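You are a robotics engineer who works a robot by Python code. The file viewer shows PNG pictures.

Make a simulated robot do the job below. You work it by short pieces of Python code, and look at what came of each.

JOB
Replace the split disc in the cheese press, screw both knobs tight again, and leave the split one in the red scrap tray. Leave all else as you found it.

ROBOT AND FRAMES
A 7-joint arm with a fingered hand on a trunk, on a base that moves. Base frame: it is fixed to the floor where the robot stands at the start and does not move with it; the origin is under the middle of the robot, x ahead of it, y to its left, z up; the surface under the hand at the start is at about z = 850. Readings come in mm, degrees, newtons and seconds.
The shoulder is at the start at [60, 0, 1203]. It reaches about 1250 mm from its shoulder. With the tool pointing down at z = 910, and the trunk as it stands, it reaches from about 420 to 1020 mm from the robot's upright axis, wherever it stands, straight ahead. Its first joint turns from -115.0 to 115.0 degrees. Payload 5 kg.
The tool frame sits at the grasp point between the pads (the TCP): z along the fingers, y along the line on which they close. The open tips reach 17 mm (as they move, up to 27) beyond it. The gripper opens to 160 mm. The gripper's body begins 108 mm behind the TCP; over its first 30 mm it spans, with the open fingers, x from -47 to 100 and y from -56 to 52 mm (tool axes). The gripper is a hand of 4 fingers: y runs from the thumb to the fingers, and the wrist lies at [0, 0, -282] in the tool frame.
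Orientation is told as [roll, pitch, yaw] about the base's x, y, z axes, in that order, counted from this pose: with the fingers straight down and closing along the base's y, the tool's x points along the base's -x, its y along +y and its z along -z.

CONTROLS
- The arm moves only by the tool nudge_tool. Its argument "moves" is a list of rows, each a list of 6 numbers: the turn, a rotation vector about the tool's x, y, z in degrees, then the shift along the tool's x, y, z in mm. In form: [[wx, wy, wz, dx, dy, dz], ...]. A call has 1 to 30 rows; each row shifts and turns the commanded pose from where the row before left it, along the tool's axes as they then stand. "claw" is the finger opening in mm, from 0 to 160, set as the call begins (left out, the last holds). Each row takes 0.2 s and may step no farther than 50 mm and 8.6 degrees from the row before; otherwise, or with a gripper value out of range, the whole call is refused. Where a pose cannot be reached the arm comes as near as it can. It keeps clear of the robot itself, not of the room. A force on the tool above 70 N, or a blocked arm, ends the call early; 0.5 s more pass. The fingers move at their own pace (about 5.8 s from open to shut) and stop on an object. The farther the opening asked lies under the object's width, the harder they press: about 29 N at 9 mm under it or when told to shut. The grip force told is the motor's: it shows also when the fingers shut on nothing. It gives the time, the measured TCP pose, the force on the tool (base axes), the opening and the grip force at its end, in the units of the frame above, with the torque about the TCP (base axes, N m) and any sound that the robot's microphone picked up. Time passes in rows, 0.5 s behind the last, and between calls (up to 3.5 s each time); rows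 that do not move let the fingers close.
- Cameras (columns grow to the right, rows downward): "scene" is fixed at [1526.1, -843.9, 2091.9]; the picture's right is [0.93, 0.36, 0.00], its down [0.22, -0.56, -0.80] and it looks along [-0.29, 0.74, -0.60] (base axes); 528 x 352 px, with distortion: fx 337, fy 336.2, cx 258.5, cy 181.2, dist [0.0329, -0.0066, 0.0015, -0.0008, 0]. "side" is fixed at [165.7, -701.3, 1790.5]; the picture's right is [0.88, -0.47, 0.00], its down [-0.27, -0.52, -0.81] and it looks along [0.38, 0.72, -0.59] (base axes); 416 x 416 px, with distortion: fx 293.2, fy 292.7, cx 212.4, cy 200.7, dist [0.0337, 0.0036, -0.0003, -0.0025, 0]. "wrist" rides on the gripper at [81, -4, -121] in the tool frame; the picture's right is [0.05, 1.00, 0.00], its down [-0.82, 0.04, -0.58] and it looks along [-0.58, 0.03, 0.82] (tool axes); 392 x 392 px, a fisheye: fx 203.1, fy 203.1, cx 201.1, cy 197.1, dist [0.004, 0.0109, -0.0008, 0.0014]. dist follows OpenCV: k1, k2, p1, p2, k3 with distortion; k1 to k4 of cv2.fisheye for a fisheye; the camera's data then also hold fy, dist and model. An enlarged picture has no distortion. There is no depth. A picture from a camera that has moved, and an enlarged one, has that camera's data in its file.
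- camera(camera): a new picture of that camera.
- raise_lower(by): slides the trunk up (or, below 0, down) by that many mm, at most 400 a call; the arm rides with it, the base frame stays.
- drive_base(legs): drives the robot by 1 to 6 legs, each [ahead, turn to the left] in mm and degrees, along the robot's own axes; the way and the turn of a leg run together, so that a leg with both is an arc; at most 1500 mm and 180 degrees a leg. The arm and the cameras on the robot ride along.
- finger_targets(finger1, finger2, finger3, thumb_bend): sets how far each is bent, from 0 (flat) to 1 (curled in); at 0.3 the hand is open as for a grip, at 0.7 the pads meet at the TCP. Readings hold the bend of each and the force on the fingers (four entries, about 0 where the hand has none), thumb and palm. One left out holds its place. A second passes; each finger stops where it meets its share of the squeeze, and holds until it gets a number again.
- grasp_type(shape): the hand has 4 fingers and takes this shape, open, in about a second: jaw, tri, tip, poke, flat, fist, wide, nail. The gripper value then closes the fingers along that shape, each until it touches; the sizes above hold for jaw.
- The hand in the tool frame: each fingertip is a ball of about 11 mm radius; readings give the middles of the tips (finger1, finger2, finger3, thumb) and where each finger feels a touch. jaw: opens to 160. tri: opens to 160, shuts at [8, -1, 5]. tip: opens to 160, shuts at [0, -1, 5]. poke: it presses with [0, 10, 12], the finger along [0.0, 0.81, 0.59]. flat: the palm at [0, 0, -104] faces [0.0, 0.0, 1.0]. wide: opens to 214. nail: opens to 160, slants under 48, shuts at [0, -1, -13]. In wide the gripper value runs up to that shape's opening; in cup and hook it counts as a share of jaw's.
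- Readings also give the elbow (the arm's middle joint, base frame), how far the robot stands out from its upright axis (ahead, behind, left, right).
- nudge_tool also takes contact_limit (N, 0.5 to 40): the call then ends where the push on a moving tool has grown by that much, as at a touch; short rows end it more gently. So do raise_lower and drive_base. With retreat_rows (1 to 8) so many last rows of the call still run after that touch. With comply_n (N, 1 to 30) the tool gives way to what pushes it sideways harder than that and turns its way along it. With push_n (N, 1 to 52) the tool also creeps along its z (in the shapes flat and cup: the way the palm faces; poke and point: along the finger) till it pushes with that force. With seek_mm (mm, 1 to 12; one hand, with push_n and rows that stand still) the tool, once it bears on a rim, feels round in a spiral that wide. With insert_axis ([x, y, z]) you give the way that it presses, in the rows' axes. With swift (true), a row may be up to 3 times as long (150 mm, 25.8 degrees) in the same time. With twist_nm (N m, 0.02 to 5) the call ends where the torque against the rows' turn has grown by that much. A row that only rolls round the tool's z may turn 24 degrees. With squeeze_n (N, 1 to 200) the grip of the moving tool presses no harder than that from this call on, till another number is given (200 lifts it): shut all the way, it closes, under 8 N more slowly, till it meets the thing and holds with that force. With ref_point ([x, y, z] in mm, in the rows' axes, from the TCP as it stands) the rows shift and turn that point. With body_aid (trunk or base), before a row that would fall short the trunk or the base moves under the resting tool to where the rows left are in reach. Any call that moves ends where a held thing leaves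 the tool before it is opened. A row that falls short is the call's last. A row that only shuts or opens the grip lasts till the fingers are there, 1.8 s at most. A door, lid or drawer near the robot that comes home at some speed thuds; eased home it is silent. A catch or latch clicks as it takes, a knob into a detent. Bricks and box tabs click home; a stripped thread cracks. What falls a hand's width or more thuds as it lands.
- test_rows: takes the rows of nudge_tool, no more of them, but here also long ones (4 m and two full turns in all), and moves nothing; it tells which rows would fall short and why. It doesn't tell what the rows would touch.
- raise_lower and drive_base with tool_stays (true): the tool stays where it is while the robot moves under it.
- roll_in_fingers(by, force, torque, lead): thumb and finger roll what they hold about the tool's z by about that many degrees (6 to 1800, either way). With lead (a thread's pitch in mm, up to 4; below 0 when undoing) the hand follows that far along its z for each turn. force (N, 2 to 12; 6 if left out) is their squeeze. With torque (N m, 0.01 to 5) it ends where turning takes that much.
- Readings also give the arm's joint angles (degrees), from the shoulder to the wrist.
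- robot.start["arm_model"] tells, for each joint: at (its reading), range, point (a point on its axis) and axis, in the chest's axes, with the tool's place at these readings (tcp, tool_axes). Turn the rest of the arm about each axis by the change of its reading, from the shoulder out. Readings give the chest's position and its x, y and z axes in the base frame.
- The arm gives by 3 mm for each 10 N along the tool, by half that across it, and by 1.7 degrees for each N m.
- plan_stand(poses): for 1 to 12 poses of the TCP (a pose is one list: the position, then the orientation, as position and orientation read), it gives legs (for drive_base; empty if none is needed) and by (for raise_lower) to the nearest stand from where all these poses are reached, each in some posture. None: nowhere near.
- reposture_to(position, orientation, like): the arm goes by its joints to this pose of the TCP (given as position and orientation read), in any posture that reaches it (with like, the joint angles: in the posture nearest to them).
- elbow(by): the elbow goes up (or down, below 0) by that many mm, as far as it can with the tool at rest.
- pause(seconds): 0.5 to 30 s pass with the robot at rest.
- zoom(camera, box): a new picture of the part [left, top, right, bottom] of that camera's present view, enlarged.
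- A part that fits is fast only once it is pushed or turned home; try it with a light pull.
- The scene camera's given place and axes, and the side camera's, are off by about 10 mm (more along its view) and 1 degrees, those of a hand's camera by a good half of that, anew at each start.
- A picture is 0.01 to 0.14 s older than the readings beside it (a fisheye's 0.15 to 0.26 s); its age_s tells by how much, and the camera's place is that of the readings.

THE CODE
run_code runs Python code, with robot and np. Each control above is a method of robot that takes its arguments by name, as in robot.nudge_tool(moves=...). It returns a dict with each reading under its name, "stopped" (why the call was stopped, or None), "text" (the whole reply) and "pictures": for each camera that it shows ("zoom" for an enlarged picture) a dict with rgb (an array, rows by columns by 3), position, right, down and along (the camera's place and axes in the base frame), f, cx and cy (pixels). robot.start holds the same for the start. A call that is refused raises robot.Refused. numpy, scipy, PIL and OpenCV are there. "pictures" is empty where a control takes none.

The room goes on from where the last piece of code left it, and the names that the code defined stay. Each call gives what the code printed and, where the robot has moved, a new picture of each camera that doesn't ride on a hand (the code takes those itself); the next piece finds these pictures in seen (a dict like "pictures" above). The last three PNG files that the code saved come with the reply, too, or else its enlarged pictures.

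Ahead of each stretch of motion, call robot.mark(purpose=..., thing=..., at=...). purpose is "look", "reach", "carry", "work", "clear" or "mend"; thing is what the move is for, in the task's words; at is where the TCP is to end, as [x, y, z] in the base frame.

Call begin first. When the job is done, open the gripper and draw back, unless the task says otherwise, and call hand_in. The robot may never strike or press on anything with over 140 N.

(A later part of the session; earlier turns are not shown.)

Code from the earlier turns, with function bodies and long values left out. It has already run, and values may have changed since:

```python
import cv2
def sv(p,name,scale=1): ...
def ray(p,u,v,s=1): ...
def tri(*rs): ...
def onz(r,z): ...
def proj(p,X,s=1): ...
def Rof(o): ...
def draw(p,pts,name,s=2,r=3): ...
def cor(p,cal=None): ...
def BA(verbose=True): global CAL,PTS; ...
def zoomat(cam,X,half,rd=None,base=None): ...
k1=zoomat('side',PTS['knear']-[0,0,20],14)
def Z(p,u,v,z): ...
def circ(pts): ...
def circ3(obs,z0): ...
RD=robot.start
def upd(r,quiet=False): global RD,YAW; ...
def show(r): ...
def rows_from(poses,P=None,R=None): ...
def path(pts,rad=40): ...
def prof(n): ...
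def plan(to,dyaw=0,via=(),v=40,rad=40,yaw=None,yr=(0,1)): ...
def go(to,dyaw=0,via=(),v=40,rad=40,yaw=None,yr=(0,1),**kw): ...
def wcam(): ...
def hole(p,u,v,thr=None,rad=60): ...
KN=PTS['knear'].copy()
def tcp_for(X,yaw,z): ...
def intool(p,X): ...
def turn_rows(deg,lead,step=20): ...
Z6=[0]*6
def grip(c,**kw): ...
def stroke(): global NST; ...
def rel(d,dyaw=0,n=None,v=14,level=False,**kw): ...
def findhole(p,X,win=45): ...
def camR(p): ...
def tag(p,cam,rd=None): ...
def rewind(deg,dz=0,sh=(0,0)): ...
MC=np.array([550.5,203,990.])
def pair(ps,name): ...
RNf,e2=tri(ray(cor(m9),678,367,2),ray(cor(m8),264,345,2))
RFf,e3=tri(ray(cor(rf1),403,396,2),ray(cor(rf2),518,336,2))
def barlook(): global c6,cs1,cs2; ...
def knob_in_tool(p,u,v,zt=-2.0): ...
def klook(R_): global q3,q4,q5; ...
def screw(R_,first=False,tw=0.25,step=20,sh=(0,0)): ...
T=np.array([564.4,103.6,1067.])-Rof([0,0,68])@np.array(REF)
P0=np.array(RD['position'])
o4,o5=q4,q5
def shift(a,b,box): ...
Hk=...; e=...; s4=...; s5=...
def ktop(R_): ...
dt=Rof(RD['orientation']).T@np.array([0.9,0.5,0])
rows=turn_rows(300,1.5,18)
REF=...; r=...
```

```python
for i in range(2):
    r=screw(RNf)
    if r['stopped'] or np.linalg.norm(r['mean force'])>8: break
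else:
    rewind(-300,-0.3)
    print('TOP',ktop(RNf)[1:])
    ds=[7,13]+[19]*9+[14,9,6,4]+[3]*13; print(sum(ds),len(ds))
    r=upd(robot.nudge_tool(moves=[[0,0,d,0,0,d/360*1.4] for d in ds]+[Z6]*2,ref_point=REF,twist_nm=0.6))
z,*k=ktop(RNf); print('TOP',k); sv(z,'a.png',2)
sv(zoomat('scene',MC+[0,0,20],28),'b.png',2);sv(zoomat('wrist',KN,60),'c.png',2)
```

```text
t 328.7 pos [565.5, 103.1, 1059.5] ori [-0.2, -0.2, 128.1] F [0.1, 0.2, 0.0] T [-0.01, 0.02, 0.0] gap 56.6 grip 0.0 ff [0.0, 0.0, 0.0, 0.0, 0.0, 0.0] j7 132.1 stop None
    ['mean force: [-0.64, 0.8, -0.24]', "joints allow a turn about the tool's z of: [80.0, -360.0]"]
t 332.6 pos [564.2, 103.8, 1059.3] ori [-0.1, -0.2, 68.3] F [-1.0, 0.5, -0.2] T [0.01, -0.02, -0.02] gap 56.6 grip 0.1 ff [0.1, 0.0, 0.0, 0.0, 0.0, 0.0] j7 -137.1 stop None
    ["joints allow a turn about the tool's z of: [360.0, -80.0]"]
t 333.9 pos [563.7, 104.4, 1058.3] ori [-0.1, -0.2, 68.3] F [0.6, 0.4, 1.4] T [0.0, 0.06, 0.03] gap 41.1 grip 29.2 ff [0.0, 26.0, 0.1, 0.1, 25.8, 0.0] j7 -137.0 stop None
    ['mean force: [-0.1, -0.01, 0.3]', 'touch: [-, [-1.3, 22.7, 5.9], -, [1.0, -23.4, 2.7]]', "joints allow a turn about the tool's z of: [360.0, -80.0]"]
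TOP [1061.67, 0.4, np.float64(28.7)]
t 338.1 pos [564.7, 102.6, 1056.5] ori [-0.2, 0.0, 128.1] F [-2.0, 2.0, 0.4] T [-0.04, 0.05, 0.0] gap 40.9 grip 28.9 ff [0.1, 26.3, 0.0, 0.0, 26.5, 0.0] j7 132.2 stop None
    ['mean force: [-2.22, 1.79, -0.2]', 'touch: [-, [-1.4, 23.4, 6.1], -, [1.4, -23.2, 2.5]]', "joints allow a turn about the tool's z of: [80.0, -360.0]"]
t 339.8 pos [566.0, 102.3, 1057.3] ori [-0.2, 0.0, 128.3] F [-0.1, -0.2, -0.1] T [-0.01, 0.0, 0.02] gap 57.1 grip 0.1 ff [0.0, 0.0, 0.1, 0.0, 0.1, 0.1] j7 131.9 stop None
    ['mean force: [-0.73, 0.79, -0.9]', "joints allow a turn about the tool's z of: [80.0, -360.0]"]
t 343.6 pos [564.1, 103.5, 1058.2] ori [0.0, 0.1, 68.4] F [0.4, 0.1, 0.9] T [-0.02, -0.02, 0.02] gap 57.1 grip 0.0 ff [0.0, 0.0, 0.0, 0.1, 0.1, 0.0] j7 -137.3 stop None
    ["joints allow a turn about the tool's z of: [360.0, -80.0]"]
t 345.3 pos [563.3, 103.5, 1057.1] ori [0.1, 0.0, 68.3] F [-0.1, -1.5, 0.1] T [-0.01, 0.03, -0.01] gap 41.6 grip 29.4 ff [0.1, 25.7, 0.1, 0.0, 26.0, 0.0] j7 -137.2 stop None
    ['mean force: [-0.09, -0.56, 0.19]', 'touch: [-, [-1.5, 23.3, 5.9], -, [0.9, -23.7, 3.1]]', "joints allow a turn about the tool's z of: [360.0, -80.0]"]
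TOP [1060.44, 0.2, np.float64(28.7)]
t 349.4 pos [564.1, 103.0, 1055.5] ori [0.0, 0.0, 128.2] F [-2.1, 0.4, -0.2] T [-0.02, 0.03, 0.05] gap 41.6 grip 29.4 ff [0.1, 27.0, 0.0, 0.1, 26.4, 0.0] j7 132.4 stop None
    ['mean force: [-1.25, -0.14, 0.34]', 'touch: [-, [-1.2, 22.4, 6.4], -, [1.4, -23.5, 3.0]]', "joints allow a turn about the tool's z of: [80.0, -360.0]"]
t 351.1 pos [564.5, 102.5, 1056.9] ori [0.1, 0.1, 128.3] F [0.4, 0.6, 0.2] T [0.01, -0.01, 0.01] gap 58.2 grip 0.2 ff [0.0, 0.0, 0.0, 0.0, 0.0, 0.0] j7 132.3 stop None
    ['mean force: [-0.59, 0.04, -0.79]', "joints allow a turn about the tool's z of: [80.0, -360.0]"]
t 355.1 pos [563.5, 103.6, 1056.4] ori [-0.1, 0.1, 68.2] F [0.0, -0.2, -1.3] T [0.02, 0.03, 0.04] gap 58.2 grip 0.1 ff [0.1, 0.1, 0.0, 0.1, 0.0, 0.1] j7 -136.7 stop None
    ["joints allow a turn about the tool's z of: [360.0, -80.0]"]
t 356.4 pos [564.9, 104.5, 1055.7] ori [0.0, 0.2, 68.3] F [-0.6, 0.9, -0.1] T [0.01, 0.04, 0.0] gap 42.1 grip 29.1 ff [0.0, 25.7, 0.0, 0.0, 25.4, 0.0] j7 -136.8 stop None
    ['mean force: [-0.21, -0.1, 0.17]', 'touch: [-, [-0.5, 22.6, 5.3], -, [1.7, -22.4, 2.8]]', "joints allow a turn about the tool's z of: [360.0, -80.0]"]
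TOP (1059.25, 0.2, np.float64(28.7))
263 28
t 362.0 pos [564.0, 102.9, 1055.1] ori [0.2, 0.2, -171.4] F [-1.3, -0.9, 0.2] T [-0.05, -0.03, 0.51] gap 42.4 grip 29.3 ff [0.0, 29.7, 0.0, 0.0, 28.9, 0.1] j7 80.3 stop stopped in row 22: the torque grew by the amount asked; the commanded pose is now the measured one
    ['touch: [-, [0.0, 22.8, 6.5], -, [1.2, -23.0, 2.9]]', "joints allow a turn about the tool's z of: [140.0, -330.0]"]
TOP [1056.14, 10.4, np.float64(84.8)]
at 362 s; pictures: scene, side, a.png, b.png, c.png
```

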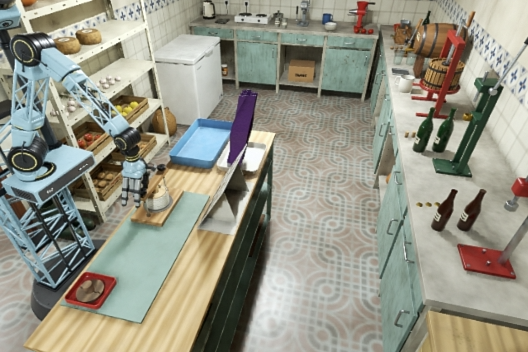

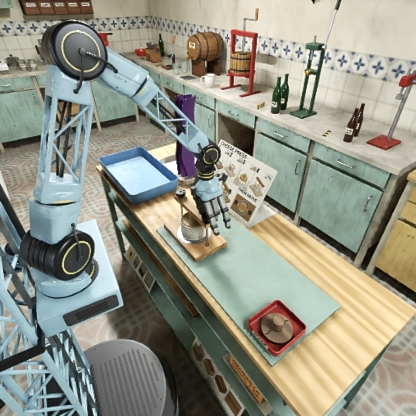

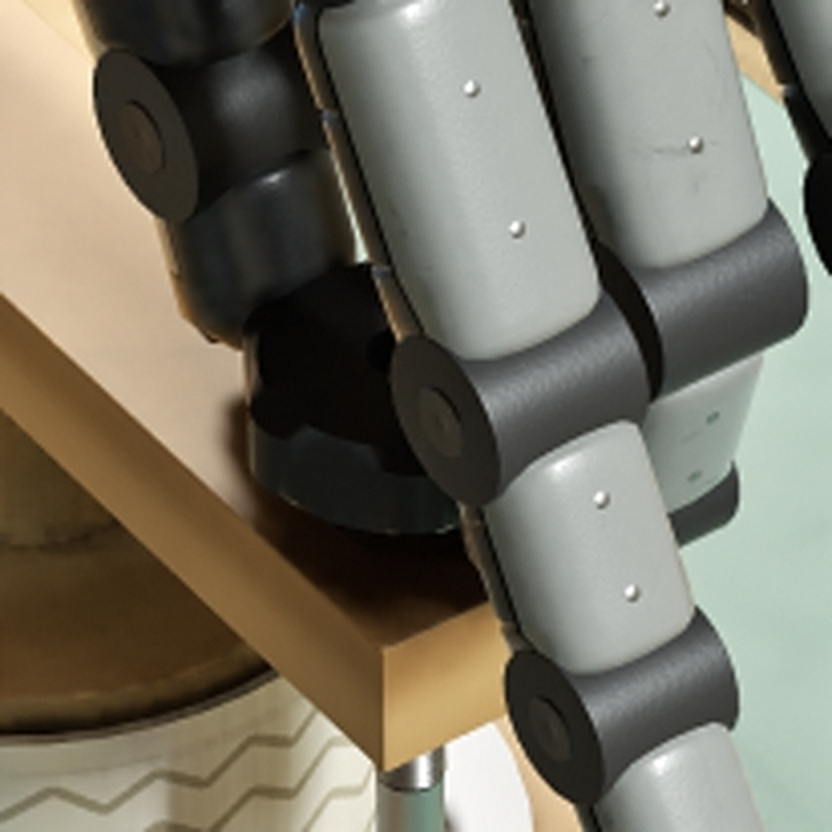

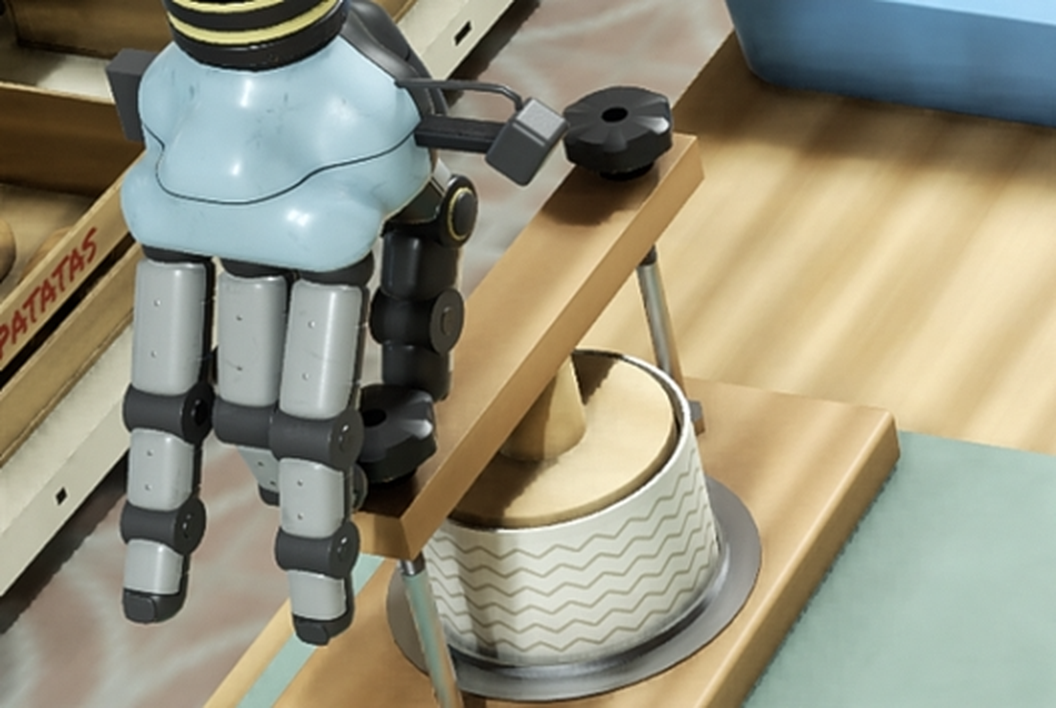

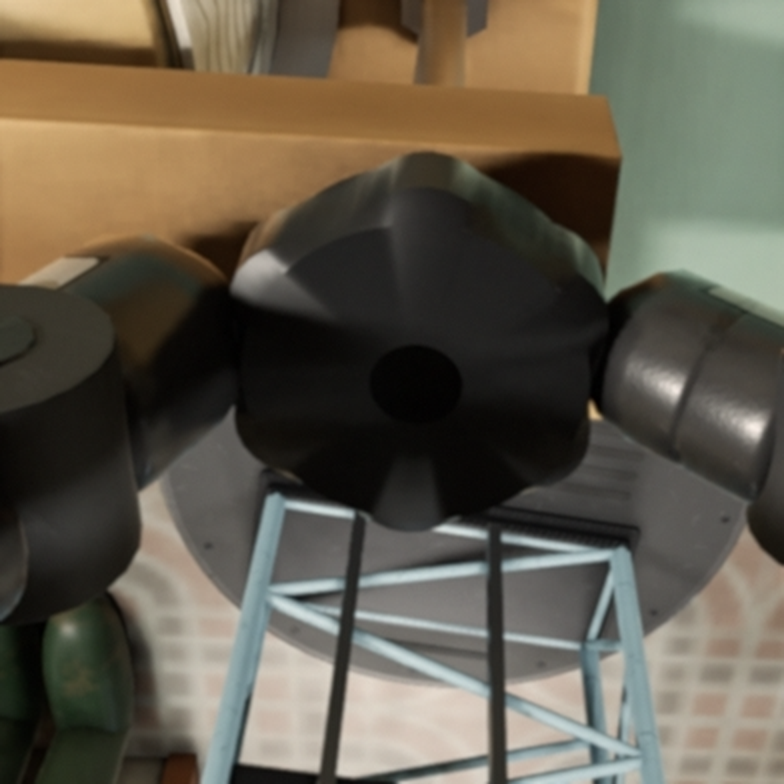

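```python
t0=zoomat('scene',KN,10)
r=upd(robot.nudge_tool(moves=[[0,0,1.0,0,0,0]]*3+[Z6],ref_point=REF,twist_nm=0.3))
t1=zoomat('scene',KN,10); sv(t0,'a.png',2);sv(t1,'b.png',2); sv(zoomat('wrist',KN,60),'c.png',2)
```

```text
t 363.0 pos [563.7, 102.7, 1055.1] ori [0.1, 0.1, -174.2] F [-2.5, 1.8, 1.2] T [-0.03, 0.0, 0.68] gap 42.4 grip 29.3 ff [0.0, 26.9, 0.0, 0.0, 30.9, 0.0] j7 82.5 stop None
    ['touch: [-, [1.2, 23.4, 6.4], -, [0.2, -23.4, 2.7]]', "joints allow a turn about the tool's z of: [130.0, -330.0]"]
at 363 s; pictures: scene, side, a.png, b.png, c.png
```

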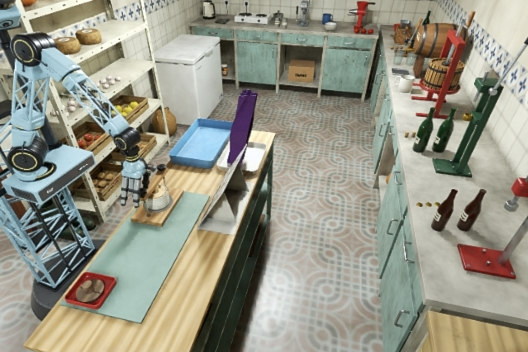

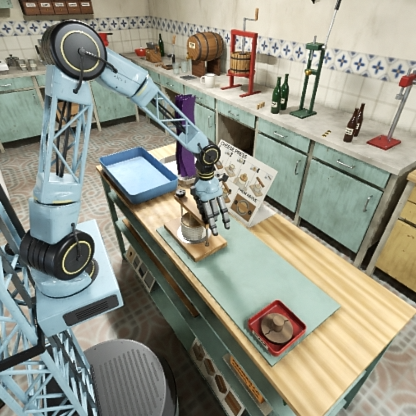

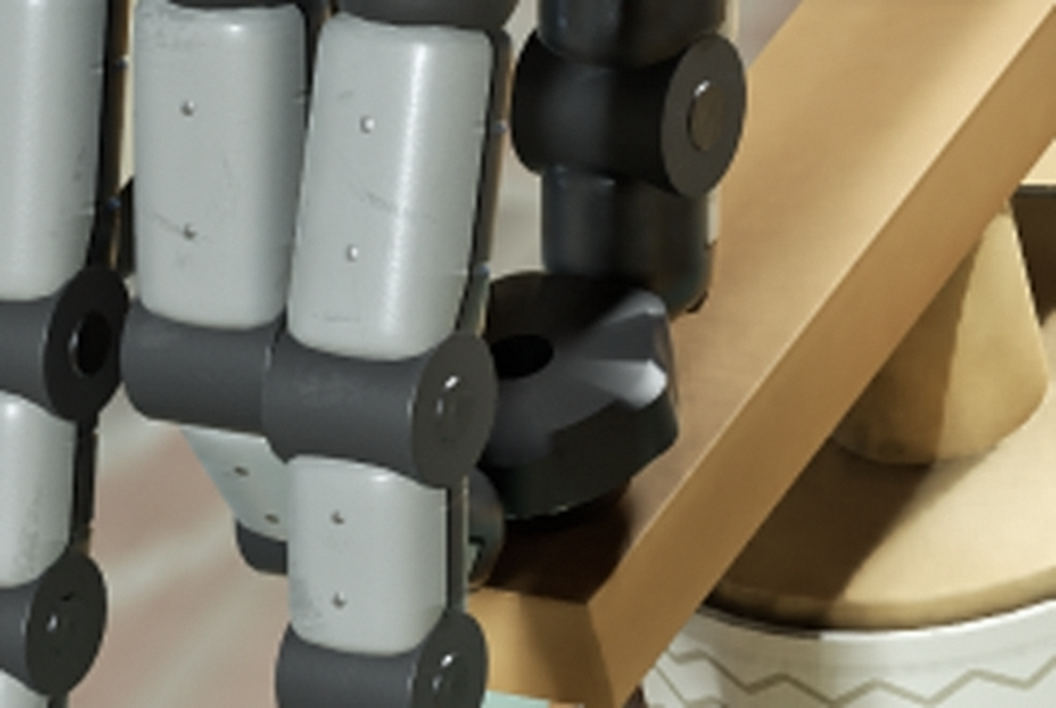

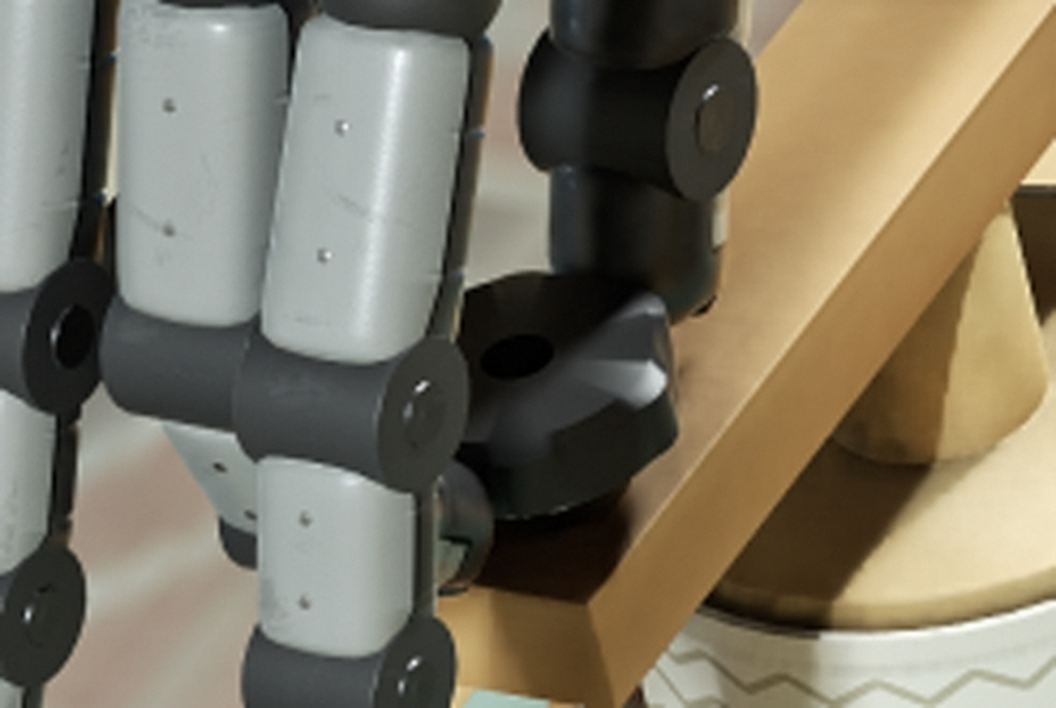

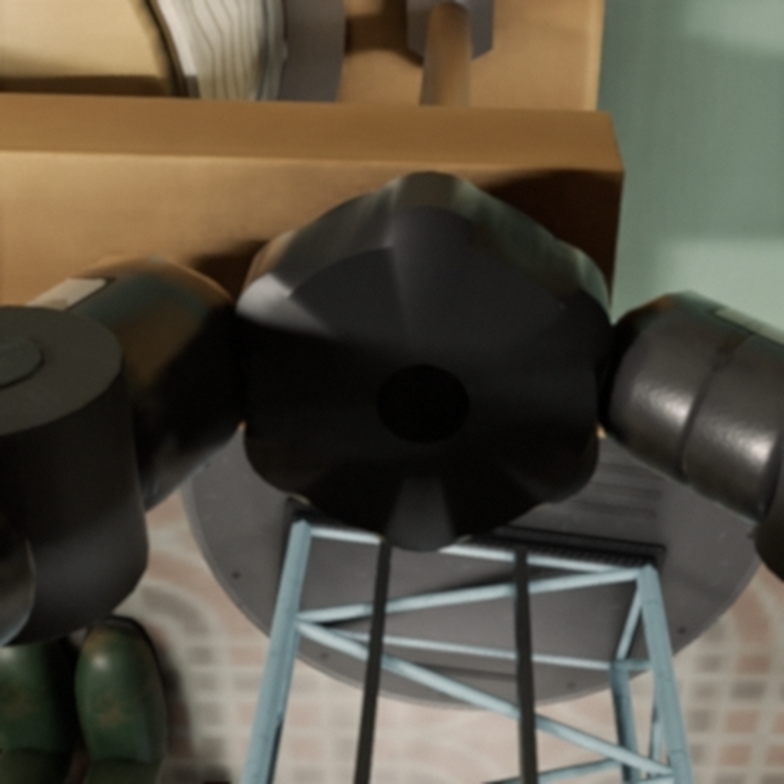

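```python
E=[590,-20,1250]
robot.mark(purpose='clear',thing='near knob',at=E)
grip(60)
P0=np.array(RD['position'])
go(E,0,via=[P0+[0,0,110]],rad=60,v=20,claw=160)
sv(robot.zoom(camera='side',box=[155,180,240,265])['pictures']['zoom'],'a.png',2)
sv(robot.zoom(camera='side',box=[240,265,340,365])['pictures']['zoom'],'b.png',2)
pair([k1,zoomat('side',KN-[0,0,20],14)],'c.png')
print(ktop(RNf)[1:],ktop(RFf)[1:])
```

```text
t 365.4 pos [564.3, 103.7, 1054.7] ori [-0.1, 0.2, -175.4] F [0.4, 0.3, 0.8] T [0.02, -0.01, -0.01] gap 59.8 grip 0.1 ff [0.0, 0.1, 0.0, 0.0, 0.1, 0.0] j7 83.3 stop None
    ['mean force: [-0.57, 0.4, 0.08]', "joints allow a turn about the tool's z of: [130.0, -330.0]"]
t 368.7 pos [592.1, -20.3, 1250.8] ori [0.3, -0.1, -175.3] F [0.0, 0.2, 0.1] T [0.02, -0.01, -0.01] gap 159.5 grip 0.1 ff [0.0, 0.0, 0.1, 0.0, 0.1, 0.0] j7 78.5 stop None
    ["joints allow a turn about the tool's z of: [150.0, -250.0]"]
(1058.27, 0.2, np.float64(28.6)) (1058.52, 0.2, np.float64(23.3))
at 369 s; pictures: scene, side, a.png, b.png, c.png
```

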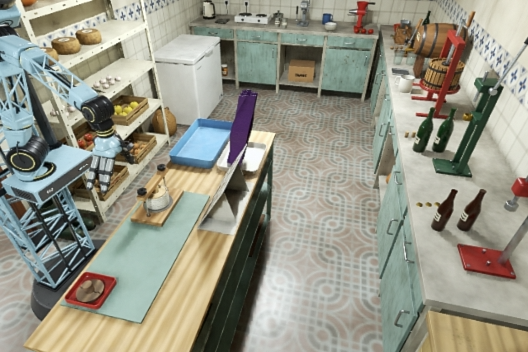

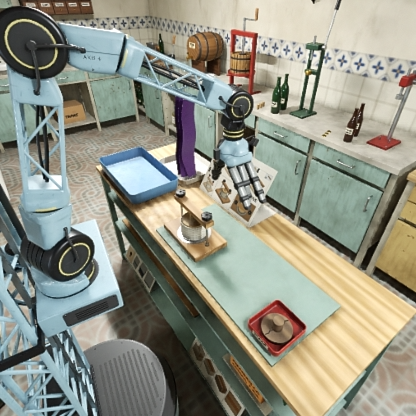

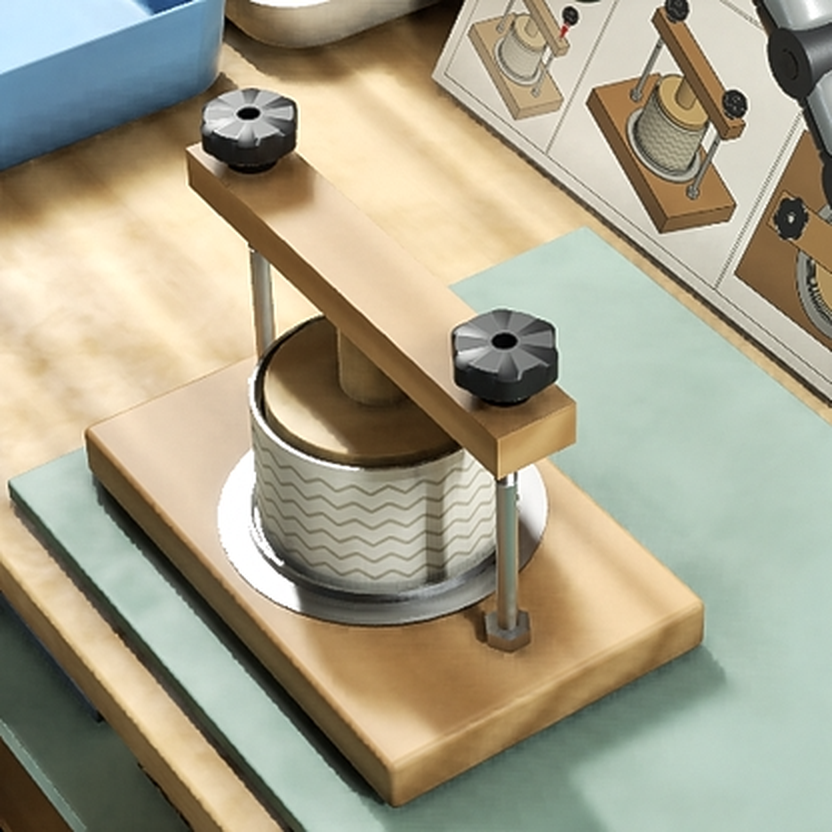

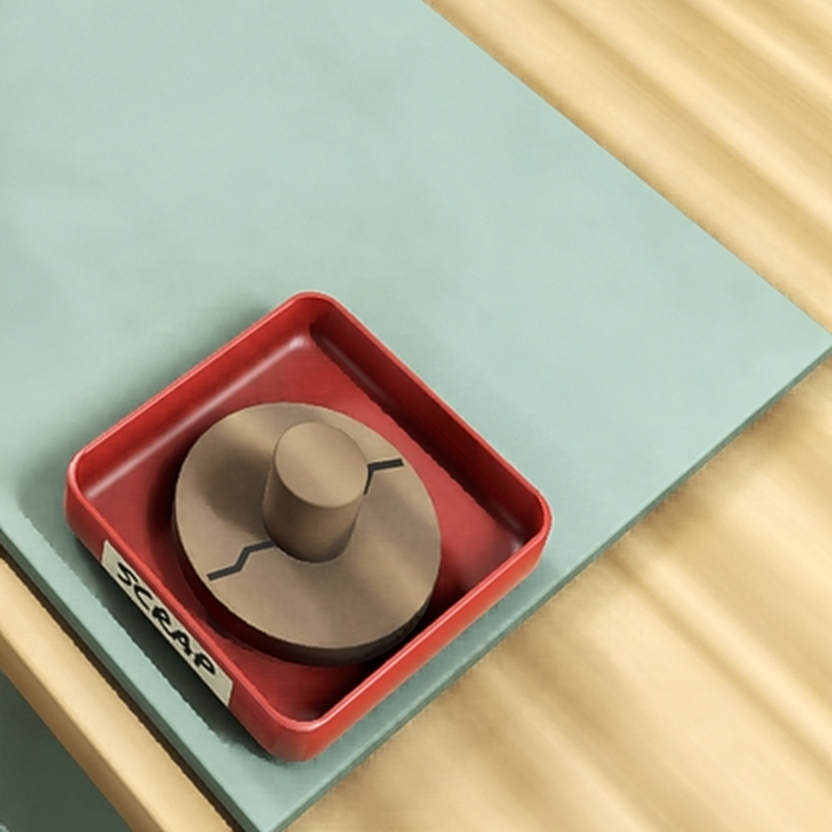

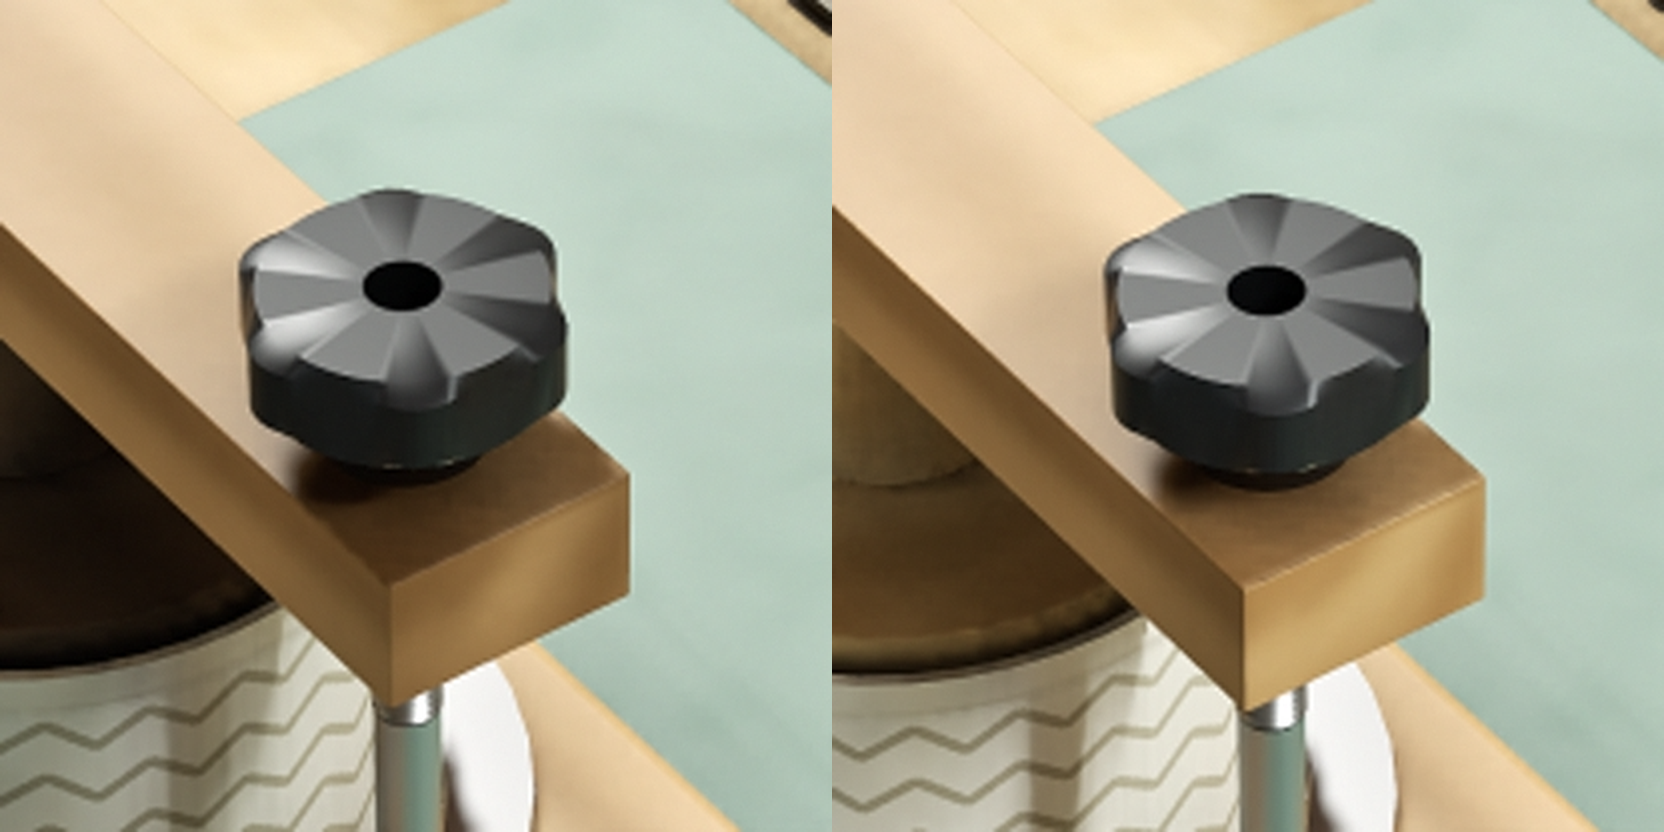

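Request:
hand_in()

```text
Handed in.
```

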